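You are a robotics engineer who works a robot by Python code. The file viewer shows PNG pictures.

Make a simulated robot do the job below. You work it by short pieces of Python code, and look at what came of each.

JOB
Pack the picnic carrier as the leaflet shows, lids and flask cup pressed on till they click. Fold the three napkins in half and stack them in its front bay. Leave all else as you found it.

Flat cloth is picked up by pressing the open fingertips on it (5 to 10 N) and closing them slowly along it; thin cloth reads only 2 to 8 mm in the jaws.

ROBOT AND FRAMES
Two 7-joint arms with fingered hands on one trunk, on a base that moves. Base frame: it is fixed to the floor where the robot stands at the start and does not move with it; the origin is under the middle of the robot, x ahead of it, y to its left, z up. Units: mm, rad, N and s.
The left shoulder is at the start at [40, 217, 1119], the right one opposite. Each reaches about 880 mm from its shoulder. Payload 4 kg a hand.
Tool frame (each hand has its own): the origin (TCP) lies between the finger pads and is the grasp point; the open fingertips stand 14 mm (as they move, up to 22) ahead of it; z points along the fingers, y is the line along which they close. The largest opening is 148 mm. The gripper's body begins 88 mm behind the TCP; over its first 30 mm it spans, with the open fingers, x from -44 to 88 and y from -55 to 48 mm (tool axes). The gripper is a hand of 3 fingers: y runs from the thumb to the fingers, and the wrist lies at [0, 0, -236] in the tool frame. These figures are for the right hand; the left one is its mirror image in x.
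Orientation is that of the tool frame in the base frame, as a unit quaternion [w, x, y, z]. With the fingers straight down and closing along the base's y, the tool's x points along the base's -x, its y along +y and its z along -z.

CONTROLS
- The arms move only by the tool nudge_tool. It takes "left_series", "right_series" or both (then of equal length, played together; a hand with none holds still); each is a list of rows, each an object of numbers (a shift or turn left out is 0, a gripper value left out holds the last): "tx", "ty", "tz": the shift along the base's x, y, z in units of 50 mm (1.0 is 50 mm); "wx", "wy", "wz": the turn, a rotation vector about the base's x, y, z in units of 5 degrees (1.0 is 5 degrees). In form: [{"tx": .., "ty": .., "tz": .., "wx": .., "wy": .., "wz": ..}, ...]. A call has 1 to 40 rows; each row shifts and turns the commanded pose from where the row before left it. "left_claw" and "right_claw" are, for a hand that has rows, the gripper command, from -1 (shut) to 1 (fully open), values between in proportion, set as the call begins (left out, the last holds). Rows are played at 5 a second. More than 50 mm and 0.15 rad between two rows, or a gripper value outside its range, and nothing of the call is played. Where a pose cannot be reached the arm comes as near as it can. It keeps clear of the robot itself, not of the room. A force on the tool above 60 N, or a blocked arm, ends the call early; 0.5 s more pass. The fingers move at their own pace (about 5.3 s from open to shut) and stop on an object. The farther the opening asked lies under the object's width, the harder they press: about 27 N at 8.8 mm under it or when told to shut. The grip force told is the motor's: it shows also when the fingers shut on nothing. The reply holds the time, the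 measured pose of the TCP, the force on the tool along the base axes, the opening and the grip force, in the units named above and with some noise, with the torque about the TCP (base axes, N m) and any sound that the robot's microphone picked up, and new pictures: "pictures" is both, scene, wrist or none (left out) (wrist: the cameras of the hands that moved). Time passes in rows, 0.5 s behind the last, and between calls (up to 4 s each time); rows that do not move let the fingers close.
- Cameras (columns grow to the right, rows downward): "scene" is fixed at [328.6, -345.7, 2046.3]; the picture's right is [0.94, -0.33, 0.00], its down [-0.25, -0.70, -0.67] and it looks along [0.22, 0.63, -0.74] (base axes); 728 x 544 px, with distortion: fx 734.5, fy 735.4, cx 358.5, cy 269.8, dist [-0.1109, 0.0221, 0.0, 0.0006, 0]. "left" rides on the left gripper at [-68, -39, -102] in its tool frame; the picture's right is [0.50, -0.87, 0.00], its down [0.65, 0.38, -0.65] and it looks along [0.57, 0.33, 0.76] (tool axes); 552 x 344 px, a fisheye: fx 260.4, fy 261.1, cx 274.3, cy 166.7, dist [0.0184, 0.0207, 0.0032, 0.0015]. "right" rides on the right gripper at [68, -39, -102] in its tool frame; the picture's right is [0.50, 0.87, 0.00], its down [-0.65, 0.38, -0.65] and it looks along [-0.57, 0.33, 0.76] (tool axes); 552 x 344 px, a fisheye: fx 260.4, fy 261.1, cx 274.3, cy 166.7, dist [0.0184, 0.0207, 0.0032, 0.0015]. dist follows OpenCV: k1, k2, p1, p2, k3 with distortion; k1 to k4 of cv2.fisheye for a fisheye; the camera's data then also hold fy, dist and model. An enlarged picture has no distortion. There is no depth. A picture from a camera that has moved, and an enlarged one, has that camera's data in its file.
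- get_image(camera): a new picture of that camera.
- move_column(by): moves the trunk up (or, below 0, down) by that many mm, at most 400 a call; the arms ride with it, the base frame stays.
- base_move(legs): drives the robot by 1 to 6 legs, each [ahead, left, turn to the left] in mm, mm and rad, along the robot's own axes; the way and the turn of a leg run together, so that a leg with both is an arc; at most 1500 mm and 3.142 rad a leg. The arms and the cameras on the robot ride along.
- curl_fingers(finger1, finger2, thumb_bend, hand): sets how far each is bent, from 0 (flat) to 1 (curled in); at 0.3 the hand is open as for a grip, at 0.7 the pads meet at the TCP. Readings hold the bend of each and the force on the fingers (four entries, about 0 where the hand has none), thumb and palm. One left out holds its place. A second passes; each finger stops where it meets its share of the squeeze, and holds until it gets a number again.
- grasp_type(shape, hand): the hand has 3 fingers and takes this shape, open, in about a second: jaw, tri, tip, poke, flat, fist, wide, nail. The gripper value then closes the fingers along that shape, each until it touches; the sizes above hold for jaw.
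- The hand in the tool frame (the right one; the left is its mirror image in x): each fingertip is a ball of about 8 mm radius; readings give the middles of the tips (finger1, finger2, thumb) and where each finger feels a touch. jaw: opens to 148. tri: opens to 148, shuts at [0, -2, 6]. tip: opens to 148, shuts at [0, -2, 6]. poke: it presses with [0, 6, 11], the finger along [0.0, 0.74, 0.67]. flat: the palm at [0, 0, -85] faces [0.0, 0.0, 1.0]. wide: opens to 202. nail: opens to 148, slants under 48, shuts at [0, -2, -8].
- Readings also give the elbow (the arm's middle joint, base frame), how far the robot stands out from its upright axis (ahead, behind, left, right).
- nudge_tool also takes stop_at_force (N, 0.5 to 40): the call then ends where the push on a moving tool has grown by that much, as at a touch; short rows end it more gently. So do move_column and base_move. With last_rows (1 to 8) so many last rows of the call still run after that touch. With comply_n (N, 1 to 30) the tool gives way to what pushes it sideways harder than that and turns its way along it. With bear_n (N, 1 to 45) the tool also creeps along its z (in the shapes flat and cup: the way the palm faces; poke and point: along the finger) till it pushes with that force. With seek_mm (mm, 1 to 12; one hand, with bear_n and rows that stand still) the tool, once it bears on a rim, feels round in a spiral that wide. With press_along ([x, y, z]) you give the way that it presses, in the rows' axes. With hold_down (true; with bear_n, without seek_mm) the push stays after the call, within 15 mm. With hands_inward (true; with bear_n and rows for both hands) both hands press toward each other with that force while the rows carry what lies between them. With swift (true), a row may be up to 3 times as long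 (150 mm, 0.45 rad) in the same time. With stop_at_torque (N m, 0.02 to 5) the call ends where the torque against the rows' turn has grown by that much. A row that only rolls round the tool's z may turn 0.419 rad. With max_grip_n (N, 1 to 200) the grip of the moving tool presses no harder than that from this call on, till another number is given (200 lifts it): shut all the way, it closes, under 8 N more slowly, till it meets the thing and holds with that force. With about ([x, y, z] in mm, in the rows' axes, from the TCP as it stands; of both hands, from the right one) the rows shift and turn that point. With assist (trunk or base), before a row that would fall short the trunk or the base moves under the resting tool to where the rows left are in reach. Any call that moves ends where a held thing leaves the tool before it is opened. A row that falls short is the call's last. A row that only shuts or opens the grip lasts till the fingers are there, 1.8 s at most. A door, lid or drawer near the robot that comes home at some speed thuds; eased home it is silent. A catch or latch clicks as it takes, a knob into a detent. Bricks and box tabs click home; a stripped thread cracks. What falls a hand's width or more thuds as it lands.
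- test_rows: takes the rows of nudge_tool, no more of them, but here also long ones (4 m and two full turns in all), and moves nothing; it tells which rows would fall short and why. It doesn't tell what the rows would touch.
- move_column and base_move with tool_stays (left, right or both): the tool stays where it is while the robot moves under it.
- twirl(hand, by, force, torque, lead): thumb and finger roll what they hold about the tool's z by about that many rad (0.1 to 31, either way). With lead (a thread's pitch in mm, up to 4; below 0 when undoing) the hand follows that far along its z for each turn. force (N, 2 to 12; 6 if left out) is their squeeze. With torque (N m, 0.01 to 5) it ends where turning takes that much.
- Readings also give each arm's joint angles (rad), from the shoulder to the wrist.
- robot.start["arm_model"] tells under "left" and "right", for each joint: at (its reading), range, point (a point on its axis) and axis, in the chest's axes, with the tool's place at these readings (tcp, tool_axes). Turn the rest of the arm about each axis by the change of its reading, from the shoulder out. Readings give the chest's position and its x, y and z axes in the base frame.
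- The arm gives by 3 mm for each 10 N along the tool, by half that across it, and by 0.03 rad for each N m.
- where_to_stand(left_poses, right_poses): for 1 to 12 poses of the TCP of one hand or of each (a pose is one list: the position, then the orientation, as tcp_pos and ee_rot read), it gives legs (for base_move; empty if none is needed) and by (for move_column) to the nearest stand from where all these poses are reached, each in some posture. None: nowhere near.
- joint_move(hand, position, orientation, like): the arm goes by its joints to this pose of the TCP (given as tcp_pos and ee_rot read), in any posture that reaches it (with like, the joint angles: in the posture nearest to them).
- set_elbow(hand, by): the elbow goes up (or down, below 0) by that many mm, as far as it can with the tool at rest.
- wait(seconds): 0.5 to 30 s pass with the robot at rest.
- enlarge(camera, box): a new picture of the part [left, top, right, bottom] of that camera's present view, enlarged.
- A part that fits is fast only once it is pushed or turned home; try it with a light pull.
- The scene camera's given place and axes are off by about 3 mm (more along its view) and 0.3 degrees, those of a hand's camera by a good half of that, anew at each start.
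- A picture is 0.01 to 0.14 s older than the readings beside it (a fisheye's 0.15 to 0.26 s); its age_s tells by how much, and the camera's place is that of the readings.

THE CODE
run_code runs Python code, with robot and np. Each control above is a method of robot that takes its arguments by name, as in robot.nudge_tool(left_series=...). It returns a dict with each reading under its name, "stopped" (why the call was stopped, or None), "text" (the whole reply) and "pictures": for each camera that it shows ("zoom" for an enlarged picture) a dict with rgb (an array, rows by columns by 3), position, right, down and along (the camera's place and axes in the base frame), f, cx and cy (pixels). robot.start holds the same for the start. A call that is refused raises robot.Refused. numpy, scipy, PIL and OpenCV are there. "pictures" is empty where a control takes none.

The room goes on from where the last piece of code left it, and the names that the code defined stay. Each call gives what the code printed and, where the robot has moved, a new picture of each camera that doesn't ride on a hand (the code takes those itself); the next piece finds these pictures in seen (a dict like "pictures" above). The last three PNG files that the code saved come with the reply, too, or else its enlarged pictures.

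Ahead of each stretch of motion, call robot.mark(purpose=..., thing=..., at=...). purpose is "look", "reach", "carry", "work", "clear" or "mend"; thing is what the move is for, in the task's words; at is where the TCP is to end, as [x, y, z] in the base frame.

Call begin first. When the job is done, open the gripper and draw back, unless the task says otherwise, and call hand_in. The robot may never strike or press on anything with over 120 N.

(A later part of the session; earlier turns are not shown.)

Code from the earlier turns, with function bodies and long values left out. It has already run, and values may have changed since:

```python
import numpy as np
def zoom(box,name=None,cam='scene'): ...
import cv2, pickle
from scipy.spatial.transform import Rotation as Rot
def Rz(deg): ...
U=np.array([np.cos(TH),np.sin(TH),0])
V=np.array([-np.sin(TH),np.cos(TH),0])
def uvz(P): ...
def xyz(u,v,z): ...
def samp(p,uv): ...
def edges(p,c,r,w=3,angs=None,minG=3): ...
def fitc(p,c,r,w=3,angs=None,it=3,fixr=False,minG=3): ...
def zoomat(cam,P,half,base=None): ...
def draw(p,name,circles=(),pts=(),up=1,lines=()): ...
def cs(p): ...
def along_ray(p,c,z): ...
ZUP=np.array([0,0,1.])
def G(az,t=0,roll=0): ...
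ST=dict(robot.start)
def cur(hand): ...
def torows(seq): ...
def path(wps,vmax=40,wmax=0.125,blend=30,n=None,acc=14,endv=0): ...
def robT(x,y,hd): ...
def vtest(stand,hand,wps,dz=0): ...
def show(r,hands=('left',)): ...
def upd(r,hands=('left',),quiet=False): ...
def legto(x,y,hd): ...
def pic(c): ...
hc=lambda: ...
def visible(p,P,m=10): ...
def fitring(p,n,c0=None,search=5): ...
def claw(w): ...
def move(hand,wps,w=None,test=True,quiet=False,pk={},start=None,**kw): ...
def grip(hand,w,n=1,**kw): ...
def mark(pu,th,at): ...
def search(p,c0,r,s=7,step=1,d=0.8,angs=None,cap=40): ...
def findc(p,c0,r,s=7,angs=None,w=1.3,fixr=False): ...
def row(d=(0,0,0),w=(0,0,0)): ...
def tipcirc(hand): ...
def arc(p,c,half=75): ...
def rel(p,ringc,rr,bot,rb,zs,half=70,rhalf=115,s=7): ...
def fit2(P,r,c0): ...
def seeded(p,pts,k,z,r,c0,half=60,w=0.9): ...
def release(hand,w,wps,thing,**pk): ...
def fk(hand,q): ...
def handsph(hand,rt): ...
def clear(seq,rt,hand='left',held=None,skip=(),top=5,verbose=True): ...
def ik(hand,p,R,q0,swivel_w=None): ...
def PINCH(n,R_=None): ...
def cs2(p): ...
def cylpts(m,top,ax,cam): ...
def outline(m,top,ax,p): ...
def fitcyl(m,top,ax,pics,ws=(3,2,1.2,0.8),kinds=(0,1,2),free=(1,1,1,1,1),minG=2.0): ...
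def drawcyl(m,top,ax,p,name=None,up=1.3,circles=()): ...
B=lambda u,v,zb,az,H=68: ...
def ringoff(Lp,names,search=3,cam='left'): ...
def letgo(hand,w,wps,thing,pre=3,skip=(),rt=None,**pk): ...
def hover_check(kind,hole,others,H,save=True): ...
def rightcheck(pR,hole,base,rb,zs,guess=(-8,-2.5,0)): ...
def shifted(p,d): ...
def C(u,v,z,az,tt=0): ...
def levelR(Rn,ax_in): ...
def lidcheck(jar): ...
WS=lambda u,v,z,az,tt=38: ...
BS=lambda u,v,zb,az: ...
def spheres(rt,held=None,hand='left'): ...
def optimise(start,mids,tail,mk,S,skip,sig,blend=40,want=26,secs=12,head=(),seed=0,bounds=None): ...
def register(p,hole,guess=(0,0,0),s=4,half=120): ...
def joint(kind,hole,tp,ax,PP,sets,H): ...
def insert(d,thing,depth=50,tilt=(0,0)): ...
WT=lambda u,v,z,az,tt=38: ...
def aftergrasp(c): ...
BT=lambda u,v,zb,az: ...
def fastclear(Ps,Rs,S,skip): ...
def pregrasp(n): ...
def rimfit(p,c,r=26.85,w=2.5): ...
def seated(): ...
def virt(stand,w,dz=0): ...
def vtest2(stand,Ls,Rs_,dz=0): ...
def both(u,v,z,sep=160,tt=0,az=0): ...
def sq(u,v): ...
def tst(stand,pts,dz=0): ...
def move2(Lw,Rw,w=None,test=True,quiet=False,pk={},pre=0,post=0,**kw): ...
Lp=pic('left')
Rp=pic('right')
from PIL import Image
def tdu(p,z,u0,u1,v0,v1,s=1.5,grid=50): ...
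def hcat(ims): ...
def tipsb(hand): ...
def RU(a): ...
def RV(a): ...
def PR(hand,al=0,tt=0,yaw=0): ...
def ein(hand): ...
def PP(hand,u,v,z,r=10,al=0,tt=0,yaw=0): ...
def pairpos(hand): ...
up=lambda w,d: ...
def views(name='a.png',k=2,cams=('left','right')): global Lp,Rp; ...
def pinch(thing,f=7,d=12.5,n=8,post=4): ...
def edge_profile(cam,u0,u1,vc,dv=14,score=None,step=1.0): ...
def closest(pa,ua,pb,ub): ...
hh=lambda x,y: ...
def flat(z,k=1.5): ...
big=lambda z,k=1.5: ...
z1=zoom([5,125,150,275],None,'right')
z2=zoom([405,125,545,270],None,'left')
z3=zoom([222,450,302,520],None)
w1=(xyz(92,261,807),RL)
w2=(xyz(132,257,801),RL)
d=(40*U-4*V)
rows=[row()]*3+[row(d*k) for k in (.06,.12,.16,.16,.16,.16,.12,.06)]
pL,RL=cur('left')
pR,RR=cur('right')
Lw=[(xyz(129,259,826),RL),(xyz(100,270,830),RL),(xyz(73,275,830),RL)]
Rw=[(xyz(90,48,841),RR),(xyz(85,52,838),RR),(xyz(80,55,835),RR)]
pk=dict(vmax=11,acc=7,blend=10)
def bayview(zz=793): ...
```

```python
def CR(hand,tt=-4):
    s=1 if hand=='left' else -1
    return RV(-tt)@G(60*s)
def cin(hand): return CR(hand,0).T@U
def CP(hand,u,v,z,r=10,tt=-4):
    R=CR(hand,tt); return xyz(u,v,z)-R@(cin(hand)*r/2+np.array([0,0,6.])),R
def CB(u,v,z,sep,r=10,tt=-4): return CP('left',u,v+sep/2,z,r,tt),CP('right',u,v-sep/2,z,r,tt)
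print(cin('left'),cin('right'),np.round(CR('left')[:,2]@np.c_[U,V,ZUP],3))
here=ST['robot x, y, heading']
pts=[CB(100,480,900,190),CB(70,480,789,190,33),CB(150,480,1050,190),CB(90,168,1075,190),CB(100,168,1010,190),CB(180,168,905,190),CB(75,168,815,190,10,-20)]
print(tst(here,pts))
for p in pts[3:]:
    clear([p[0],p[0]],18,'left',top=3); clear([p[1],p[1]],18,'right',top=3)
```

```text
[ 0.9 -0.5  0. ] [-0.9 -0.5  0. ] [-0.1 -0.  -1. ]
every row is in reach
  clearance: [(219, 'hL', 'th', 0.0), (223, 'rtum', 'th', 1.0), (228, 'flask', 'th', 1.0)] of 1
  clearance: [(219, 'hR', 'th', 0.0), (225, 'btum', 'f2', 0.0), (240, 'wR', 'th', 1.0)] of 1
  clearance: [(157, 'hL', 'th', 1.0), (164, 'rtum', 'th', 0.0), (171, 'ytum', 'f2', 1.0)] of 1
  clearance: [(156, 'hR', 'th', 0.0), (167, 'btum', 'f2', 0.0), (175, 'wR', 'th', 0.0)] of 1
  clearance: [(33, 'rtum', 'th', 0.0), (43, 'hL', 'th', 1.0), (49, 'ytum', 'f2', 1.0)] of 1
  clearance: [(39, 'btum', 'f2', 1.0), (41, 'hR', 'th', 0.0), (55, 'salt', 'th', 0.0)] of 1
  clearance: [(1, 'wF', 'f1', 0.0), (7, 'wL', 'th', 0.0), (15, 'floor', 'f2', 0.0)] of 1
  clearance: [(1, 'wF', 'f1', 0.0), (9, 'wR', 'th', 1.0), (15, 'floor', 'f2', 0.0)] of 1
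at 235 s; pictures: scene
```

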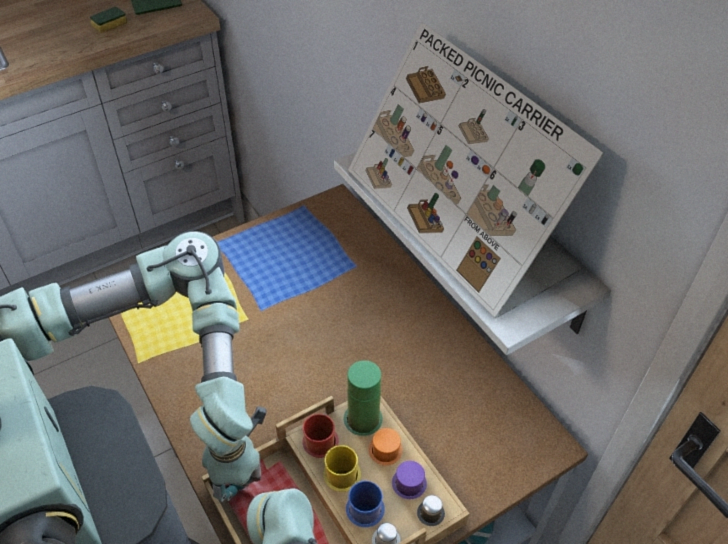

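```python
pL,RL=cur('left'); pR,RR=cur('right')
way=[(110,275,880),(135,275,950),(130,300,995),(75,560,990),(60,592,935),(125,592,903),(185,592,880),(220,592,848),(232,592,818)]
Lw=[(xyz(u,v,z),RL) for u,v,z in way]; Rw=[(xyz(u+2,v-220,z+5),RR) for u,v,z in way]
pk=dict(vmax=24,acc=9,blend=25)
a=path([cur('left')]+Lw,**pk); b=path([cur('right')]+Rw,**pk); print(len(a),len(b))
clear(a,10,'left'); clear([(p+2*V,R) for p,R in b],10,'right')
mark('mend','red napkin',Lw[-1][0])
r=move2(Lw,Rw,pk=pk)
views(); hcat([tdu(Lp,782,20,320,340,680,2,20),tdu(Rp,782,20,320,340,680,2,20)]).save('b.png'); z=zoom([130,300,330,480],'c.png')
```

```text
35 35
  clearance: [(7, 'wF', 'f2', 0.0), (7, 'wL', 'f1', 0.0), (24, 'floor', 'th', 0.0), (25, 'table', 'th', 34.0), (60, 'hL', 'cam', 0.0)] of 34
  clearance: [(-2, 'hL', 'f1', 34.0), (8, 'wR', 'f1', 0.0), (15, 'wF', 'f2', 0.0), (17, 'rtum', 'f1', 34.0), (19, 'deck', 'f1', 34.0)] of 34
t 243.4 stopped: None
left uvz [232.1 591.3 818.8] F [-0.1, 0.1, 0.4] T [-0.01, -0.01, 0.01] w 0.0 gf 26.5 bend [0.7, 0.67, 0.7] ff [0.0, 0.0, 0.1, 0.1, 0.1, 0.1]
  tips [[-4.2, 3.1, 8.1], [10.1, 6.8, 7.1], [-0.4, -4.0, 6.2]] q [1.663, 0.78, -1.916, 1.806, -2.086, 1.602, 0.033] elbow [  64.2  785.7 1136. ]
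right uvz [234.1 373.5 823.2] F [0.0, 0.5, 0.2] T [-0.06, -0.02, -0.01] w 0.0 gf 26.7 bend [0.69, 0.73, 0.7] ff [0.0, 0.0, 0.1, 0.0, 0.0, 0.0]
  tips [[5.2, 8.6, 7.6], [-4.6, 5.7, -4.3], [0.5, -3.8, 7.1]] q [1.655, 0.019, -1.897, 1.422, -1.929, 1.592, 0.361] elbow [ 142.4  135.7 1142. ]
  extra {"left joints allow a turn about the tool's z of": [3.142, -3.491], "right joints allow a turn about the tool's z of": [3.142, -3.316]}
at 243 s; pictures: scene, a.png, b.png, c.png
```

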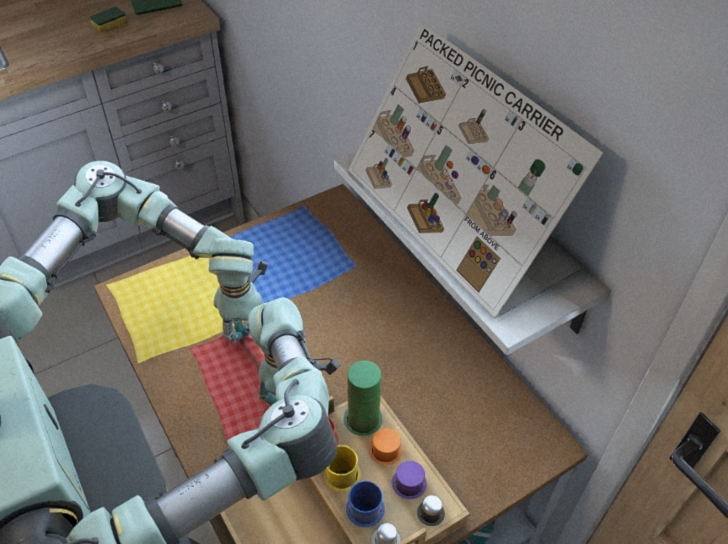

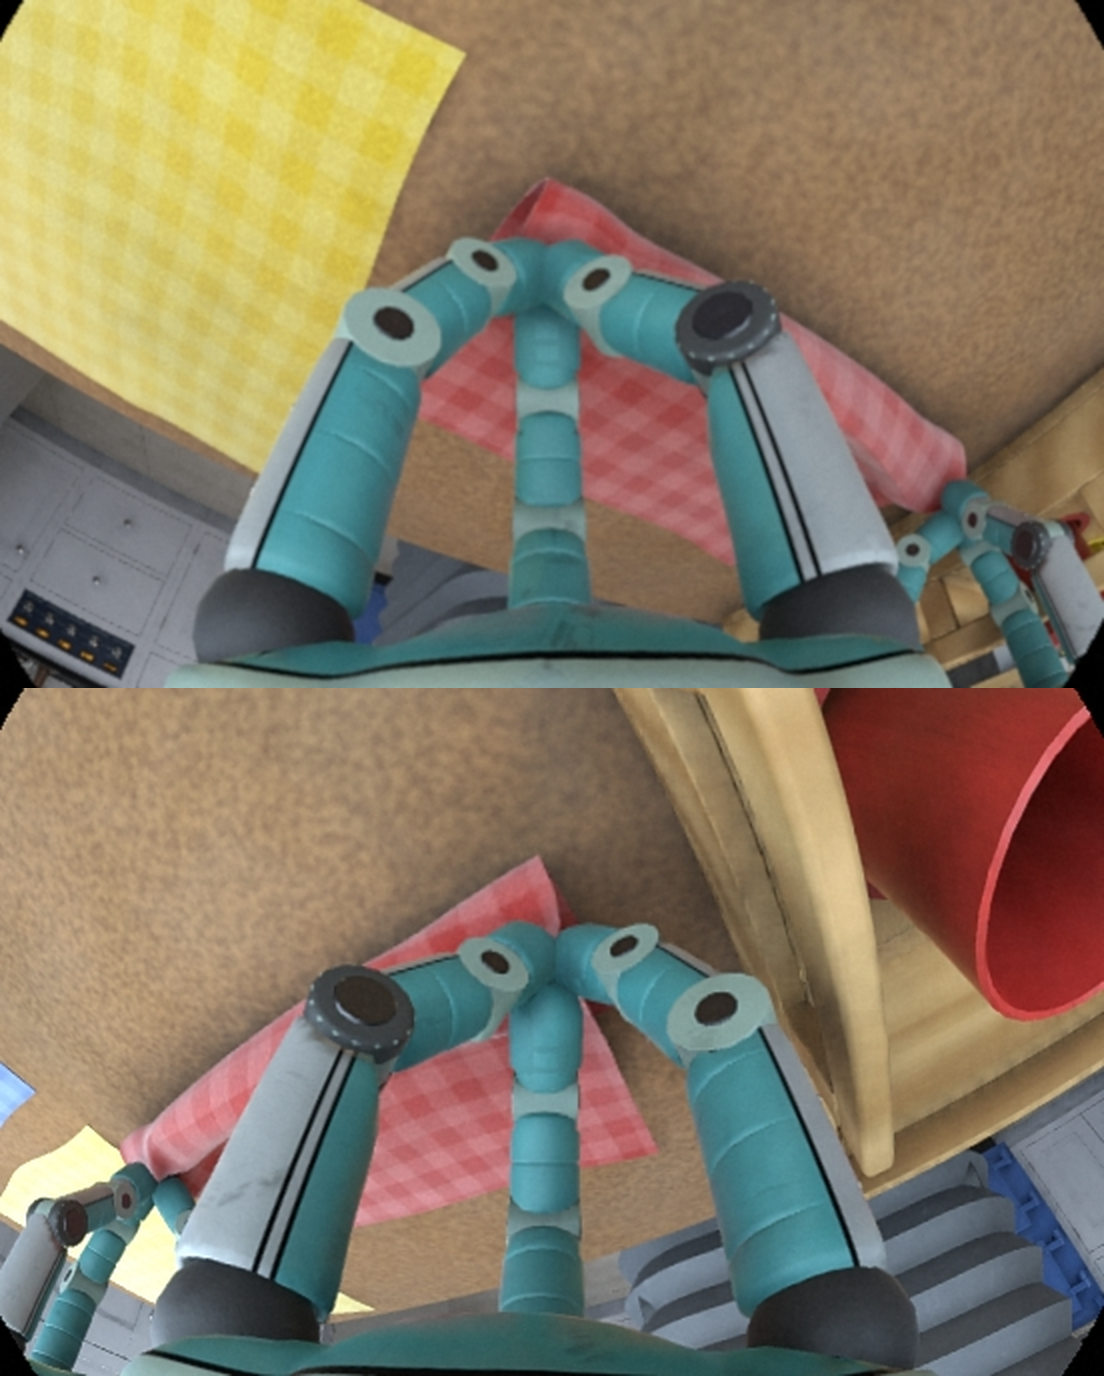

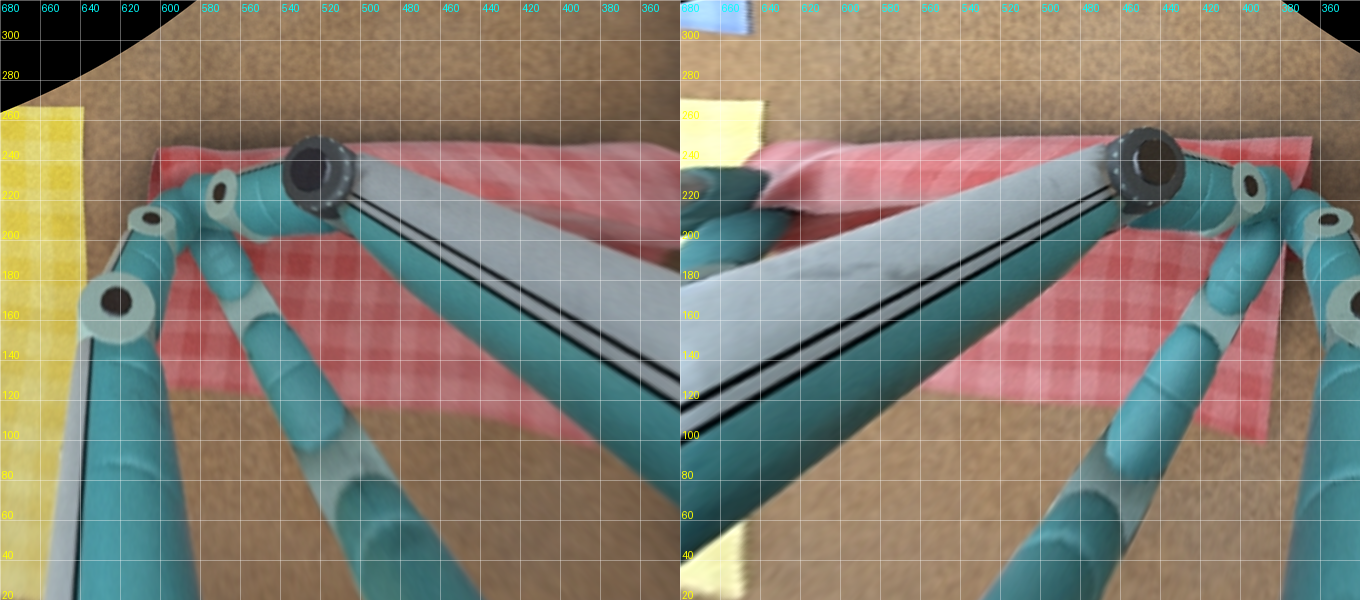

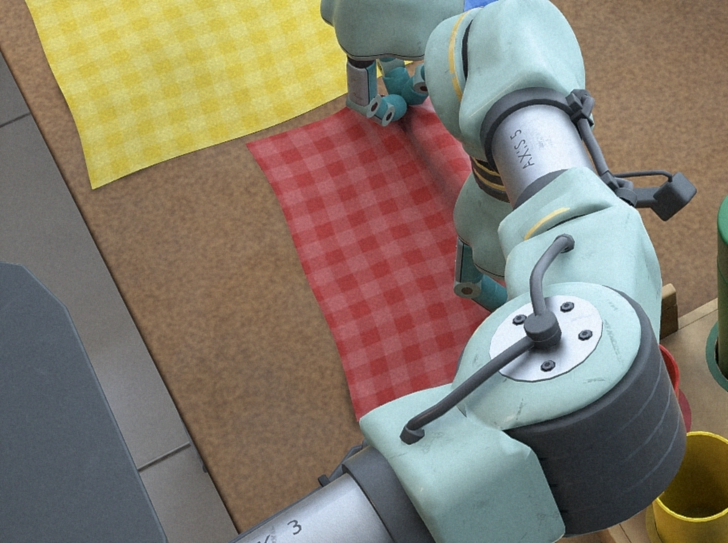

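```python
def CP(hand,u,v,z,r=10,tt=-4,yaw=0):
    R=Rz(yaw)@CR(hand,tt); return xyz(u,v,z)-R@(cin(hand)*r/2+np.array([0,0,6.])),R
def cpos(hand):
    p,R=cur(hand); T=np.array(ST[hand+'_fingertips']); k=np.argsort(-(T@cin(hand)))[:2]
    return np.round(uvz(p+R@T[k].mean(0)),1), round(float(np.linalg.norm(T[k[0]]-T[k[1]])),1)
def mix(Ra,Rb,s): return (Rot.from_rotvec(s*Rot.from_matrix(Rb@Ra.T).as_rotvec())).as_matrix()@Ra
pL,RL=cur('left'); pR,RR=cur('right')
L0=CP('left',147,592,789,33,yaw=-4); R0=CP('right',127,418,789,33,yaw=-7)
Lw=[(xyz(232,596,827),RL),(xyz(222,598,868),mix(RL,L0[1],.1)),(xyz(150,594,868),mix(RL,L0[1],.85)),up(L0,30)]
Rw=[(xyz(234,389,831),RR),(xyz(222,402,872),mix(RR,R0[1],.1)),(xyz(130,418,872),mix(RR,R0[1],.85)),up(R0,30)]
def seqs(Lw,Rw,pk):
    n=max(len(path([cur('left')]+Lw,**pk)),len(path([cur('right')]+Rw,**pk)))-1
    return path([cur('left')]+Lw,n=n,**pk),path([cur('right')]+Rw,n=n,**pk)
a0=path([cur('left'),Lw[0]],vmax=5,n=4); b0=path([cur('right'),Rw[0]],vmax=5,n=4)
pk=dict(vmax=26,acc=12,blend=20,wmax=0.135)
n=max(len(path(Lw,**pk)),len(path(Rw,**pk)))-1
a=a0+path(Lw,n=n,**pk)[1:]; b=b0+path(Rw,n=n,**pk)[1:]; print(len(a),len(b))
for k,(p,R) in enumerate(b[:9]): print(k,clear([(p+2*V,R)]*2,min(33,8+2.8*k),'right',verbose=False)[:2])
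m=min(clear([(p+2*V,R) for p,R in b[8:]+[R0]],33,'right',skip=('table',))[0][0],clear(a[4:],33,'left')[0][0])
tt=robot.test_rows(left_series=torows(a),right_series=torows(b))['text']; print(tt[:60],m)
```

```text
21 21
0 [(0, 'hL', 'f1', 1.0), (20, 'rtum', 'f1', 1.0)]
1 [(3, 'hL', 'f1', 0.0), (22, 'rtum', 'f1', 0.0)]
2 [(6, 'hL', 'f1', 0.0), (25, 'rtum', 'f1', 1.0)]
3 [(10, 'hL', 'f1', 1.0), (28, 'rtum', 'f1', 1.0)]
4 [(13, 'hL', 'f1', 1.0), (30, 'rtum', 'f1', 0.0)]
5 [(17, 'hL', 'f1', 1.0), (33, 'rtum', 'f1', 0.0)]
6 [(29, 'hL', 'f1', 0.0), (46, 'deck', 'f1', 1.0)]
7 [(39, 'hL', 'f1', 1.0), (51, 'flask', 'cam', 0.0)]
8 [(40, 'hL', 'f1', 0.0), (57, 'deck', 'f1', 0.0)]
  clearance: [(35, 'wL', 'th', 13.0), (38, 'hL', 'f1', 0.0), (53, 'floor', 'th', 13.0), (55, 'deck', 'f1', 0.0), (57, 'flask', 'cam', 0.0)] of 13
  clearance: [(32, 'table', 'f2', 16.0), (202, 'shelf', 'wrist', 1.3), (204, 'hL', 'f2', 14.7), (210, 'wL', 'f2', 16.0), (213, 'deck', 'f2', 16.0)] of 16
every row is in reach
left fingertips at the last pose, as n 32
at 243 s; pictures: scene
```

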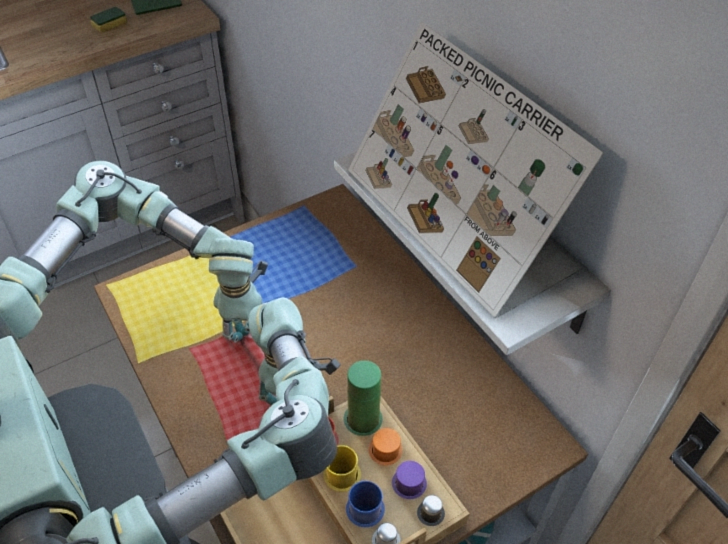

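```python
for k,s in zip((1,2,3),(.45,.75,.9)): b[k]=(pR*(1-s)+Rw[0][0]*s,RR)
mark('mend','red napkin',up(L0,30)[0])
r=upd(robot.nudge_tool(left_series=torows(a),right_series=torows(b),left_claw=claw(50),right_claw=claw(50)),('left','right'))
print(cpos('left'),cpos('right'))
views(); hcat([tdu(Lp,782,60,280,500,680,3.5,10),tdu(Rp,782,60,280,340,520,3.5,10)]).save('b.png')
```

```text
t 248.0 stopped: None
left uvz [131.4 592.9 826. ] F [0.3, -0.4, 0.6] T [0.09, 0.03, 0.0] w 50.7 gf 0.0 bend [0.57, 0.56, 0.57] ff [0.0, 0.1, 0.1, 0.0, 0.0, 0.1]
  tips [[-29.9, 17.0, 6.5], [28.8, 16.9, 6.2], [0.7, -32.8, 6.1]] q [1.529, 0.972, -1.716, 2.15, -2.18, 1.766, 1.621] elbow [  15.7  834.1 1106. ]
right uvz [111.1 419.5 826.4] F [0.2, 0.6, 0.3] T [-0.09, 0.0, 0.0] w 50.7 gf 0.1 bend [0.56, 0.56, 0.56] ff [0.1, 0.1, 0.2, 0.1, 0.1, 0.1]
  tips [[28.6, 17.0, 6.0], [-29.5, 16.9, 5.2], [0.0, -32.8, 5.9]] q [1.501, 0.019, -1.674, 1.773, -2.142, 1.756, 2.374] elbow [ 141.8  137.9 1091. ]
  extra {"left joints allow a turn about the tool's z of": [4.712, -1.92], "right joints allow a turn about the tool's z of": [1.047, -5.411]}
(array([147.6, 591.3, 818.7]), 57.1) (array([127.4, 417.9, 819.7]), 57.8)
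at 248 s; pictures: scene, a.png, b.png
```

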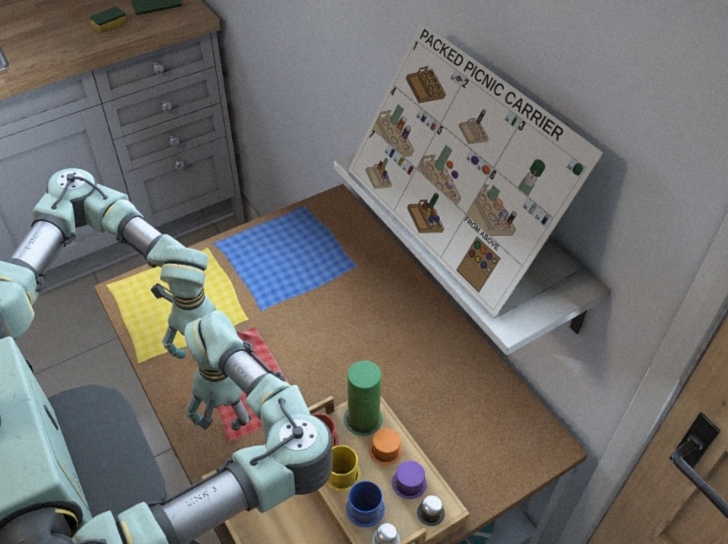

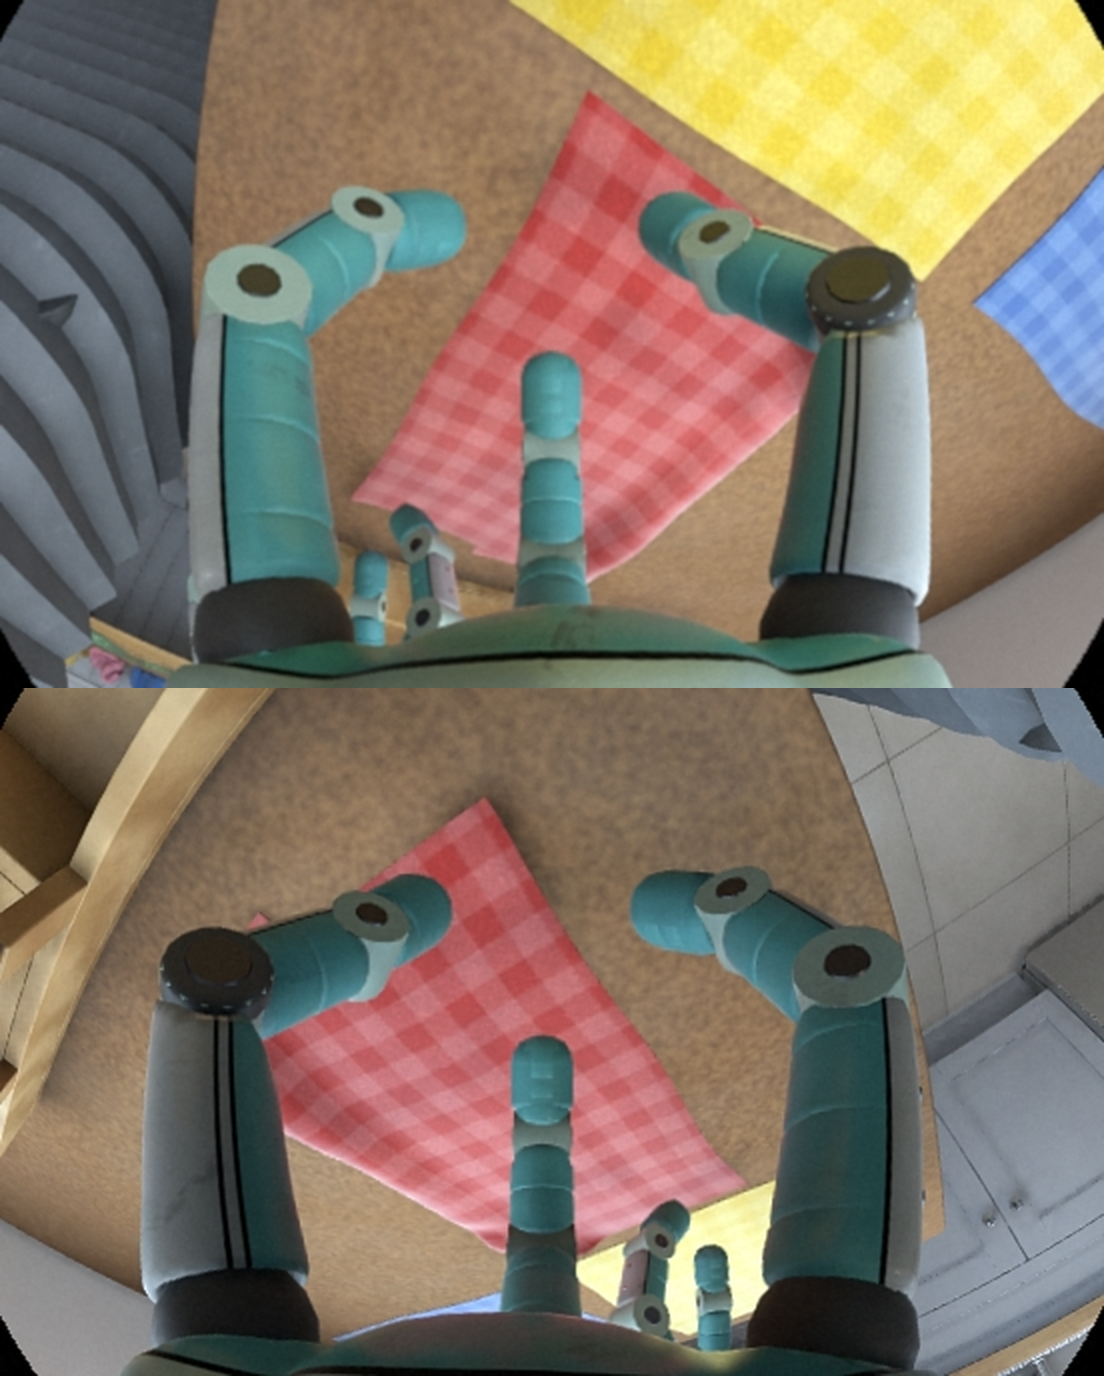

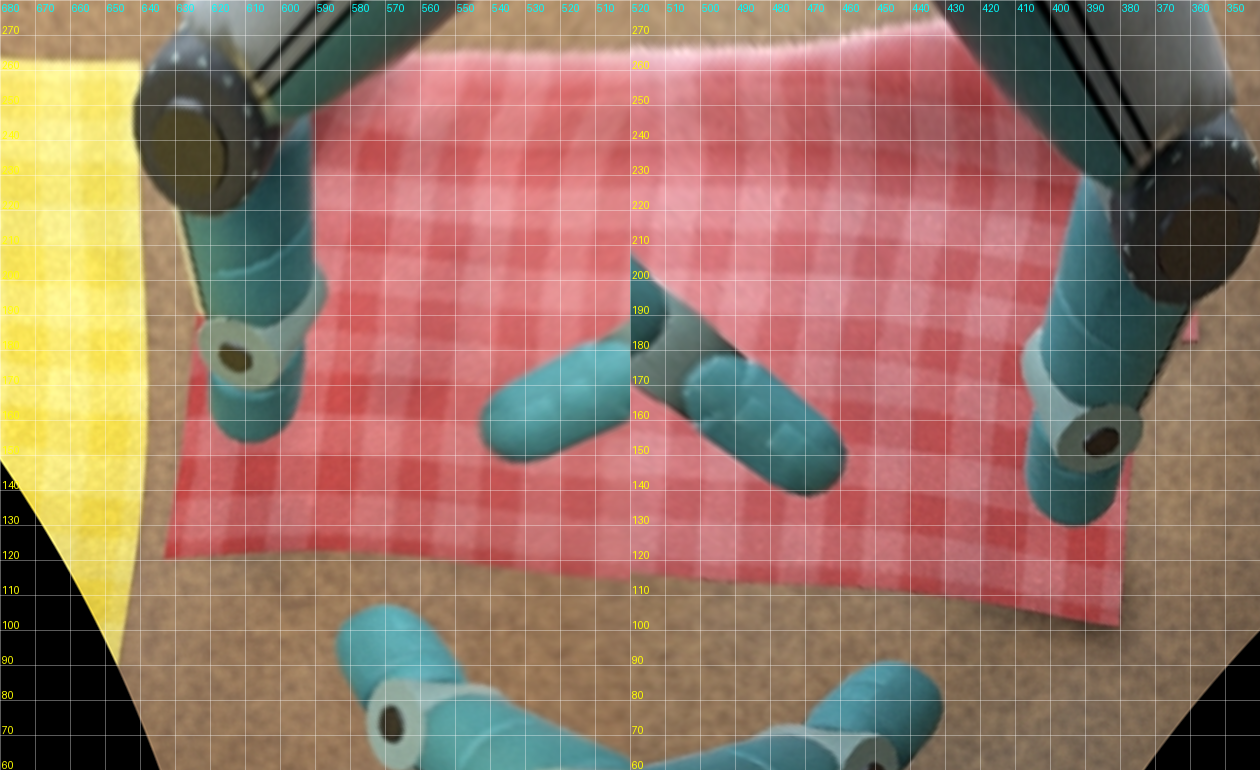

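```python
def cpress(thing,Lt,Rt,f=6.5,hands=('left','right')):
    rows={}
    for hd,t in (('left',Lt),('right',Rt)):
        if hd not in hands: continue
        pp,_=cpos(hd); d=(t[0]-pp[0])*U+(t[1]-pp[1])*V; dz=max(0,pp[2]-789-15)
        rows[hd+'_series']=[row(d*a_-dz*b_*ZUP) for a_,b_ in ((.45,.45),(.4,.35),(.15,.2))]+[row()]*6
    mark('work',thing,xyz(*(Lt if 'left' in hands else Rt),795))
    r=upd(robot.nudge_tool(bear_n=f,press_along=[0,0,-1],**rows),hands); print(cpos('left'),cpos('right')); return r
def cpinch(f=6.5,d=12,n=8,post=3,hands=('left','right')):
    kw={}
    for hd in hands:
        p,R=cur(hd); kw[hd+'_series']=[row(R@cin(hd)*d/n)]*n+[row()]*post; kw[hd+'_claw']=-1
    r=upd(robot.nudge_tool(bear_n=f,press_along=[0,0,-1],**kw),hands); print(cpos('left'),cpos('right')); return r
r=cpress('red napkin',(144,596),(128,415.5))
if min(r['left_mean force'][2],r['right_mean force'][2])>3.5 or min(r['left_contact_force'][2],r['right_contact_force'][2])>4.5:
    r=cpinch()
views(); hcat([tdu(Lp,782,60,280,500,680,3.5,10),tdu(Rp,782,60,280,340,520,3.5,10)]).save('b.png')
```

```text
t 250.2 stopped: None
left uvz [128.1 597.9 795.3] F [-1.2, 0.8, 6.9] T [0.07, -0.11, 0.08] w 51.0 gf 0.2 bend [0.57, 0.56, 0.56] ff [0.0, 0.0, 0.0, 0.0, 0.0, 0.1]
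  tips [[-29.9, 17.0, 6.5], [28.9, 17.5, 4.9], [0.7, -32.8, 6.1]] q [1.457, 0.979, -1.733, 2.136, -2.231, 1.707, 1.639] elbow [  12.   835.8 1089. ]
right uvz [111.9 417.8 796.2] F [1.1, 1.3, 5.1] T [0.04, -0.05, 0.05] w 51.2 gf 0.0 bend [0.56, 0.57, 0.56] ff [0.0, 0.1, 0.0, 0.0, 0.0, 0.0]
  tips [[28.6, 17.0, 6.0], [-28.6, 17.0, 5.6], [-0.9, -31.8, 4.7]] q [1.447, 0.024, -1.712, 1.758, -2.187, 1.714, 2.379] elbow [ 140.4  136.1 1070. ]
  extra {'left_mean force': [0.02, -0.16, 1.23], 'right_mean force': [0.5, 0.38, 2.02], "left joints allow a turn about the tool's z of": [4.887, -1.92], "right joints allow a turn about the tool's z of": [1.047, -5.411]}
(array([144.3, 596. , 788.7]), 57.7) (array([128. , 416.8, 790. ]), 56.1)
t 253.4 stopped: stopped in row 11 (right hand): the held thing left the tool; the commanded pose is now the measured one
left uvz [140.1 596.2 794.8] F [-0.2, -0.1, 0.1] T [0.01, -0.03, 0.01] w 63.6 gf 26.7 bend [0.9, 0.84, 0.69] ff [0.1, 0.0, 0.0, 0.1, 0.1, 0.0]
  tips [[27.2, -18.8, -21.5], [-16.7, -4.5, -11.5], [0.0, -3.5, -4.4]] q [1.459, 0.958, -1.73, 2.091, -2.218, 1.707, 1.611] elbow [  18.3  831.5 1089. ]
right uvz [123.9 415.7 794.8] F [2.6, -2.4, 8.0] T [-0.07, -0.05, 0.01] w 0.0 gf 0.0 bend [0.79, 0.68, 0.69] ff [0.0, 0.0, 0.1, 0.2, 0.1, 0.1]
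  tips [[-11.9, -5.6, -2.4], [-10.7, 8.0, 4.5], [0.0, -9.5, 4.8]] q [1.45, 0.028, -1.714, 1.719, -2.175, 1.709, 2.34] elbow [ 140.2  135.1 1071. ]
  extra {'left_mean force': [-0.92, -3.31, 6.15], 'right_mean force': [-2.38, -0.42, 4.9], "left joints allow a turn about the tool's z of": [4.887, -1.92], "right joints allow a turn about the tool's z of": [1.047, -5.411], 'stopped in row 11 (right hand)': 'the held thing left the tool; the commanded pose is now the measured one'}
(array([158.5, 597.7, 806.5]), 35.6) (array([133.7, 421.2, 793.2]), 15.3)
at 254 s; pictures: scene, a.png, b.png
```

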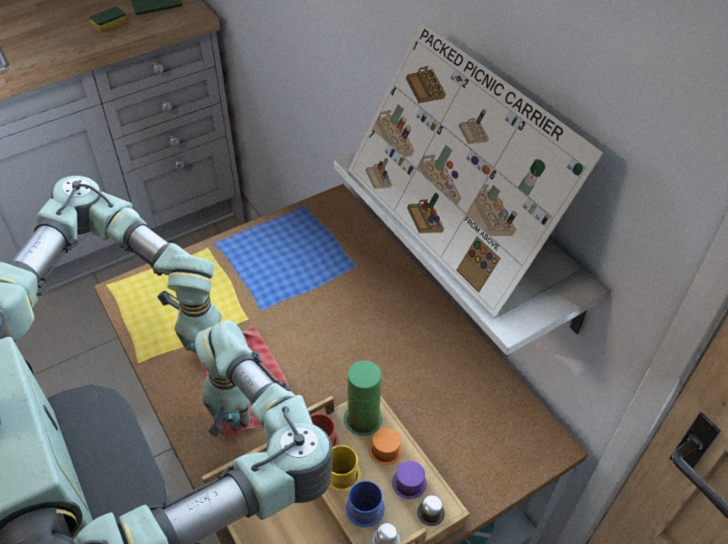

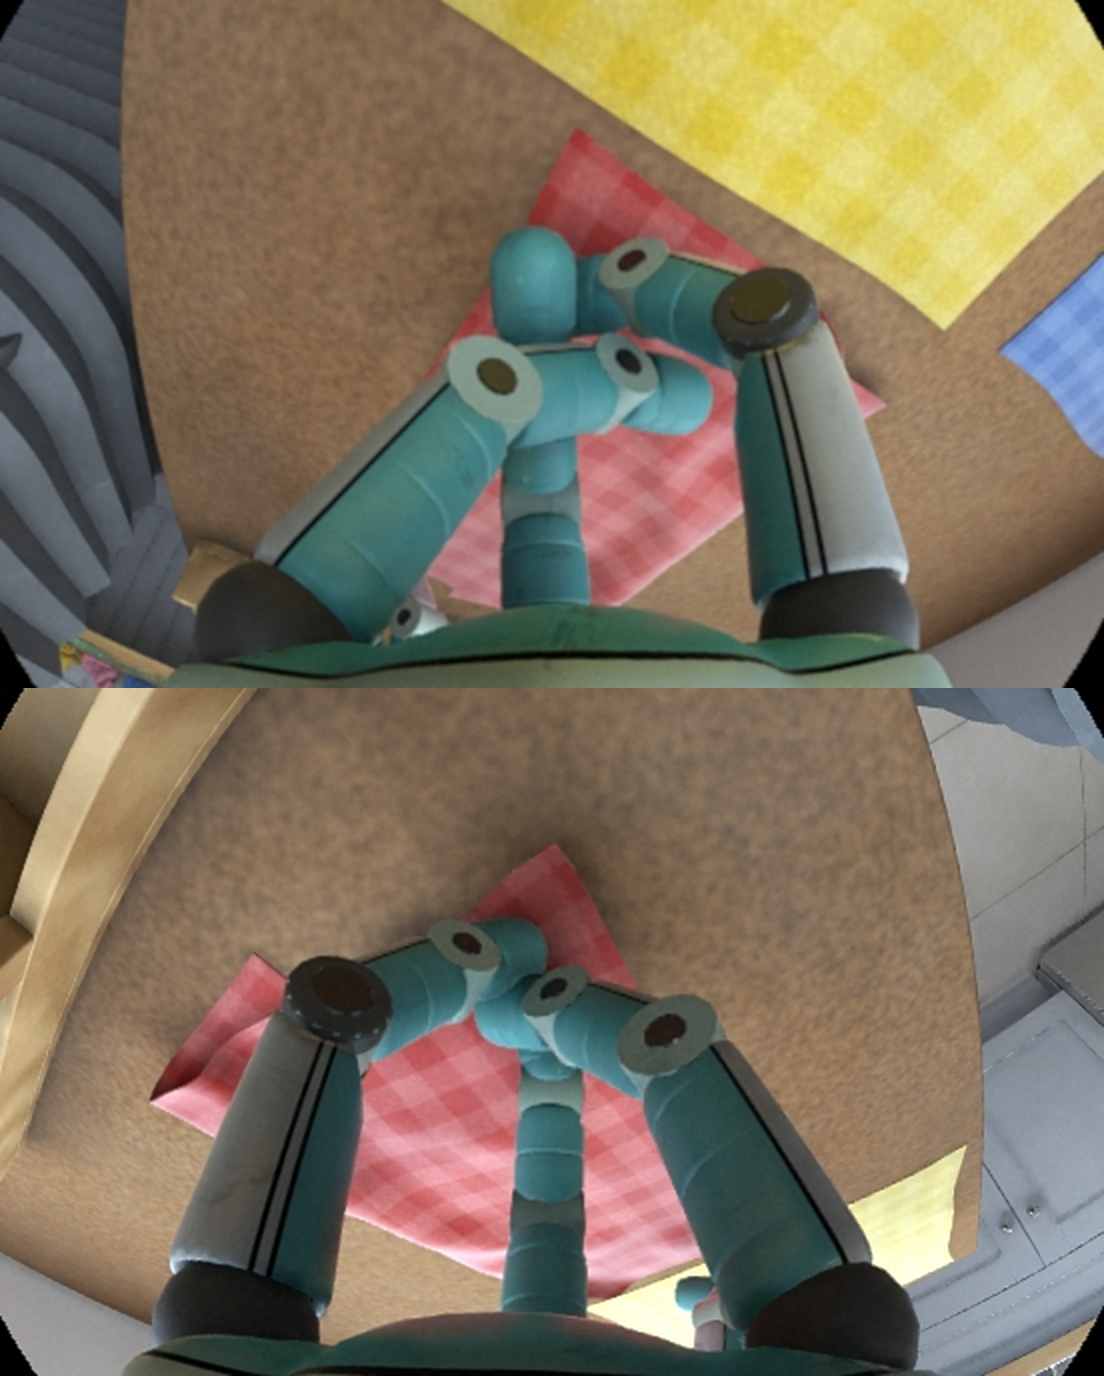

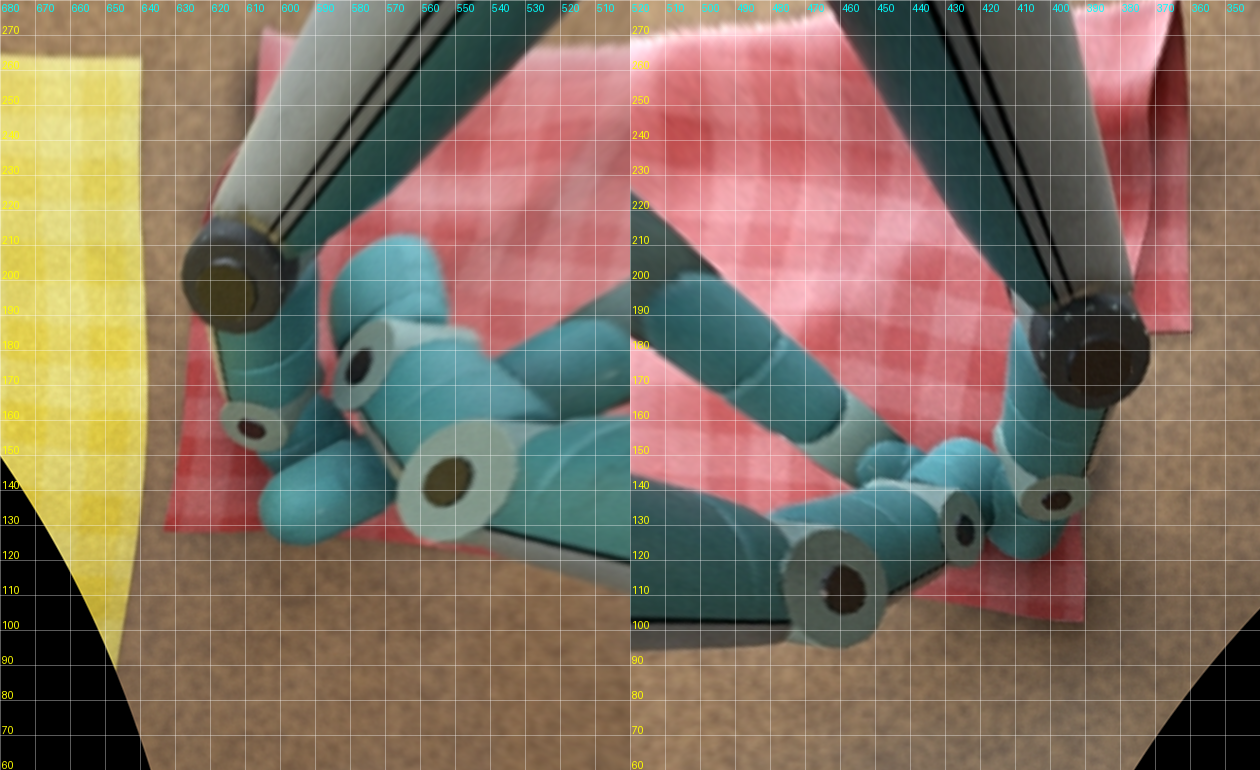

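```python
z1=zoom([65,120,155,230],None,'right')
hcat([big(z1,2),flat(z1,2)]).save('a.png')
a_=tdu(z1,782,170,300,345,415,7,10); a_.save('b.png')
z2=zoom([150,310,300,450],None); tdu(cs2(z2),782,90,310,350,650,3.5,0).save('c.png')
```

```text
at 254 s; pictures: b.png, c.png
```

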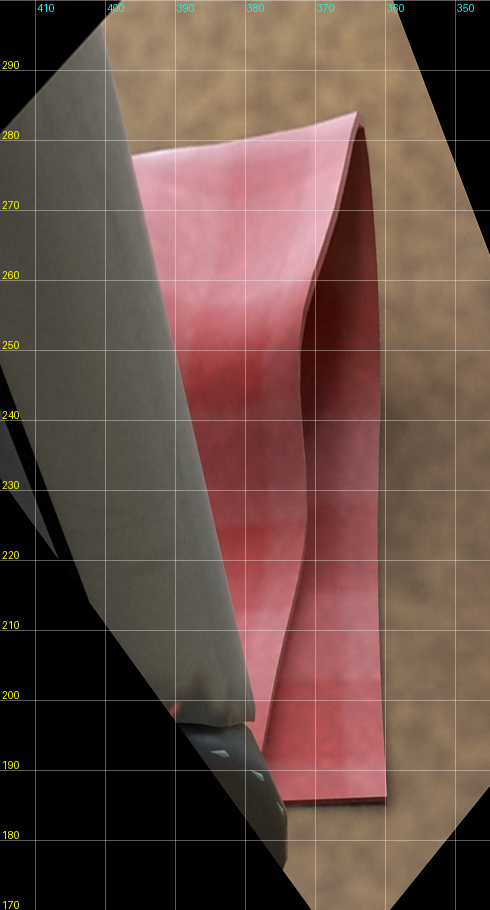

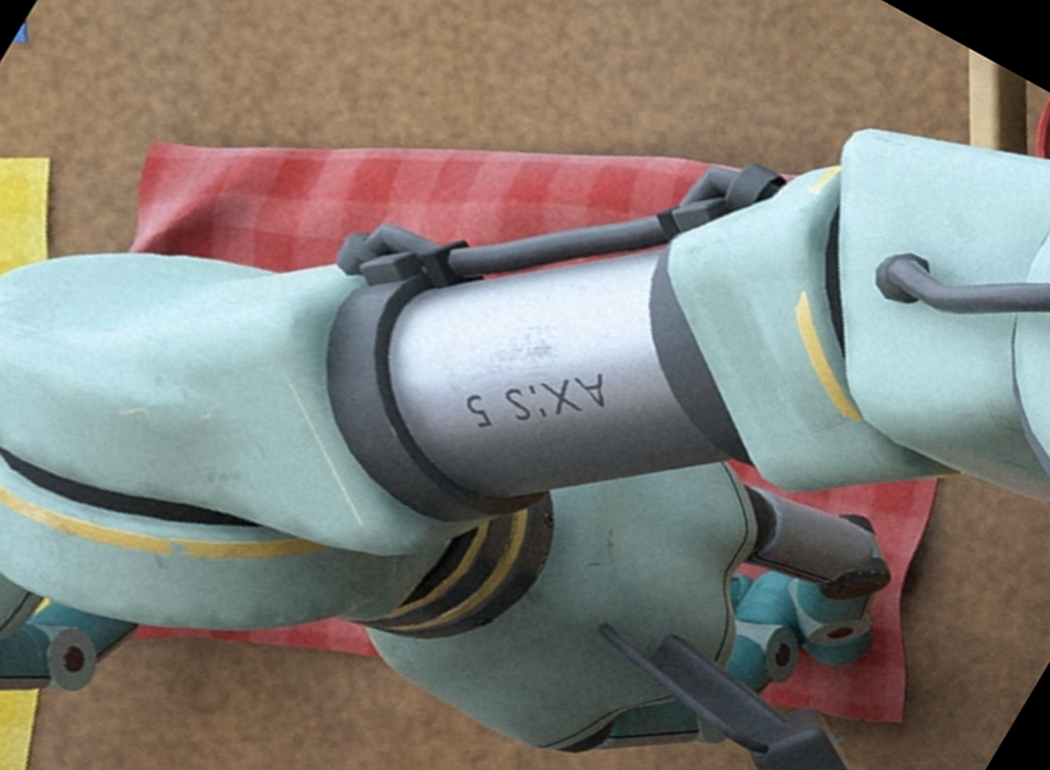

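```python
pL,RL=cur('left'); pR,RR=cur('right')
L0=PP('left',157,606,789,41,4,yaw=-7); R0=PP('right',135,410,789,41,4,yaw=-4)
Lw=[(pL+[0,0,45],mix(RL,L0[1],.1)),(L0[0]+[0,0,55],mix(RL,L0[1],.8)),up(L0,32)]
Rw=[(pR+[0,0,45],mix(RR,R0[1],.1)),(R0[0]+[0,0,55],mix(RR,R0[1],.8)),up(R0,32)]
pk=dict(vmax=24,acc=8,blend=15,wmax=0.13)
a,b=seqs(Lw,Rw,pk); print(len(a))
m=clear([(p+2*V,R) for p,R in b],41,'right',skip=('table',))[0][0]; clear([(R0[0]+2*V,R0[1])]*2,41,'right',skip=('table',))
if m>=4:
    mark('mend','red napkin',Lw[-1][0])
    r=move2(Lw,Rw,w=66,pk=pk,pre=2)
    print(pairpos('left'),pairpos('right'))
    views(); hcat([tdu(Lp,782,60,280,500,680,3.5,10),tdu(Rp,782,60,280,340,520,3.5,10)]).save('b.png')
```

```text
18
  clearance: [(16, 'wL', 'f1', 17.0), (32, 'hL', 'th', 2.3), (36, 'floor', 'f1', 17.0), (47, 'deck', 'th', 0.0), (66, 'rtum', 'cam', 16.3)] of 17
  clearance: [(6, 'wL', 'f1', 1.0), (17, 'floor', 'f1', 0.0), (31, 'hL', 'cam', 1.0), (48, 'rtum', 'cam', 1.0), (57, 'deck', 'f1', 0.0)] of 1
t 260.3 stopped: None
left uvz [159.7 626.7 828.3] F [0.3, -0.2, 0.4] T [0.05, 0.04, 0.01] w 65.2 gf 0.2 bend [0.52, 0.52, 0.52] ff [0.0, 0.0, 0.1, 0.1, 0.1, 0.0]
  tips [[-34.9, 20.5, 5.8], [36.7, 21.6, 6.0], [0.2, -40.4, 6.0]] q [1.733, 0.977, -1.974, 2.101, -2.15, 1.613, 0.009] elbow [  11.2  837.  1144. ]
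right uvz [133.2 390.3 826.1] F [0.2, 0.0, 0.2] T [0.01, 0.01, -0.01] w 66.1 gf 0.0 bend [0.52, 0.52, 0.52] ff [0.0, 0.0, 0.0, 0.0, 0.0, 0.0]
  tips [[35.6, 19.4, 6.0], [-34.4, 20.2, 5.7], [0.5, -40.8, 5.9]] q [1.686, 0.003, -1.885, 1.772, -1.967, 1.569, 0.812] elbow [ 141.6  142.  1152. ]
  extra {"left joints allow a turn about the tool's z of": [3.142, -3.491], "right joints allow a turn about the tool's z of": [2.793, -3.84]}
(array([156.1, 606.7, 820.9]), np.float64(71.9461604256961)) (array([135. , 409.5, 818.8]), np.float64(70.27837505235874))
at 260 s; pictures: scene, a.png, b.png
```

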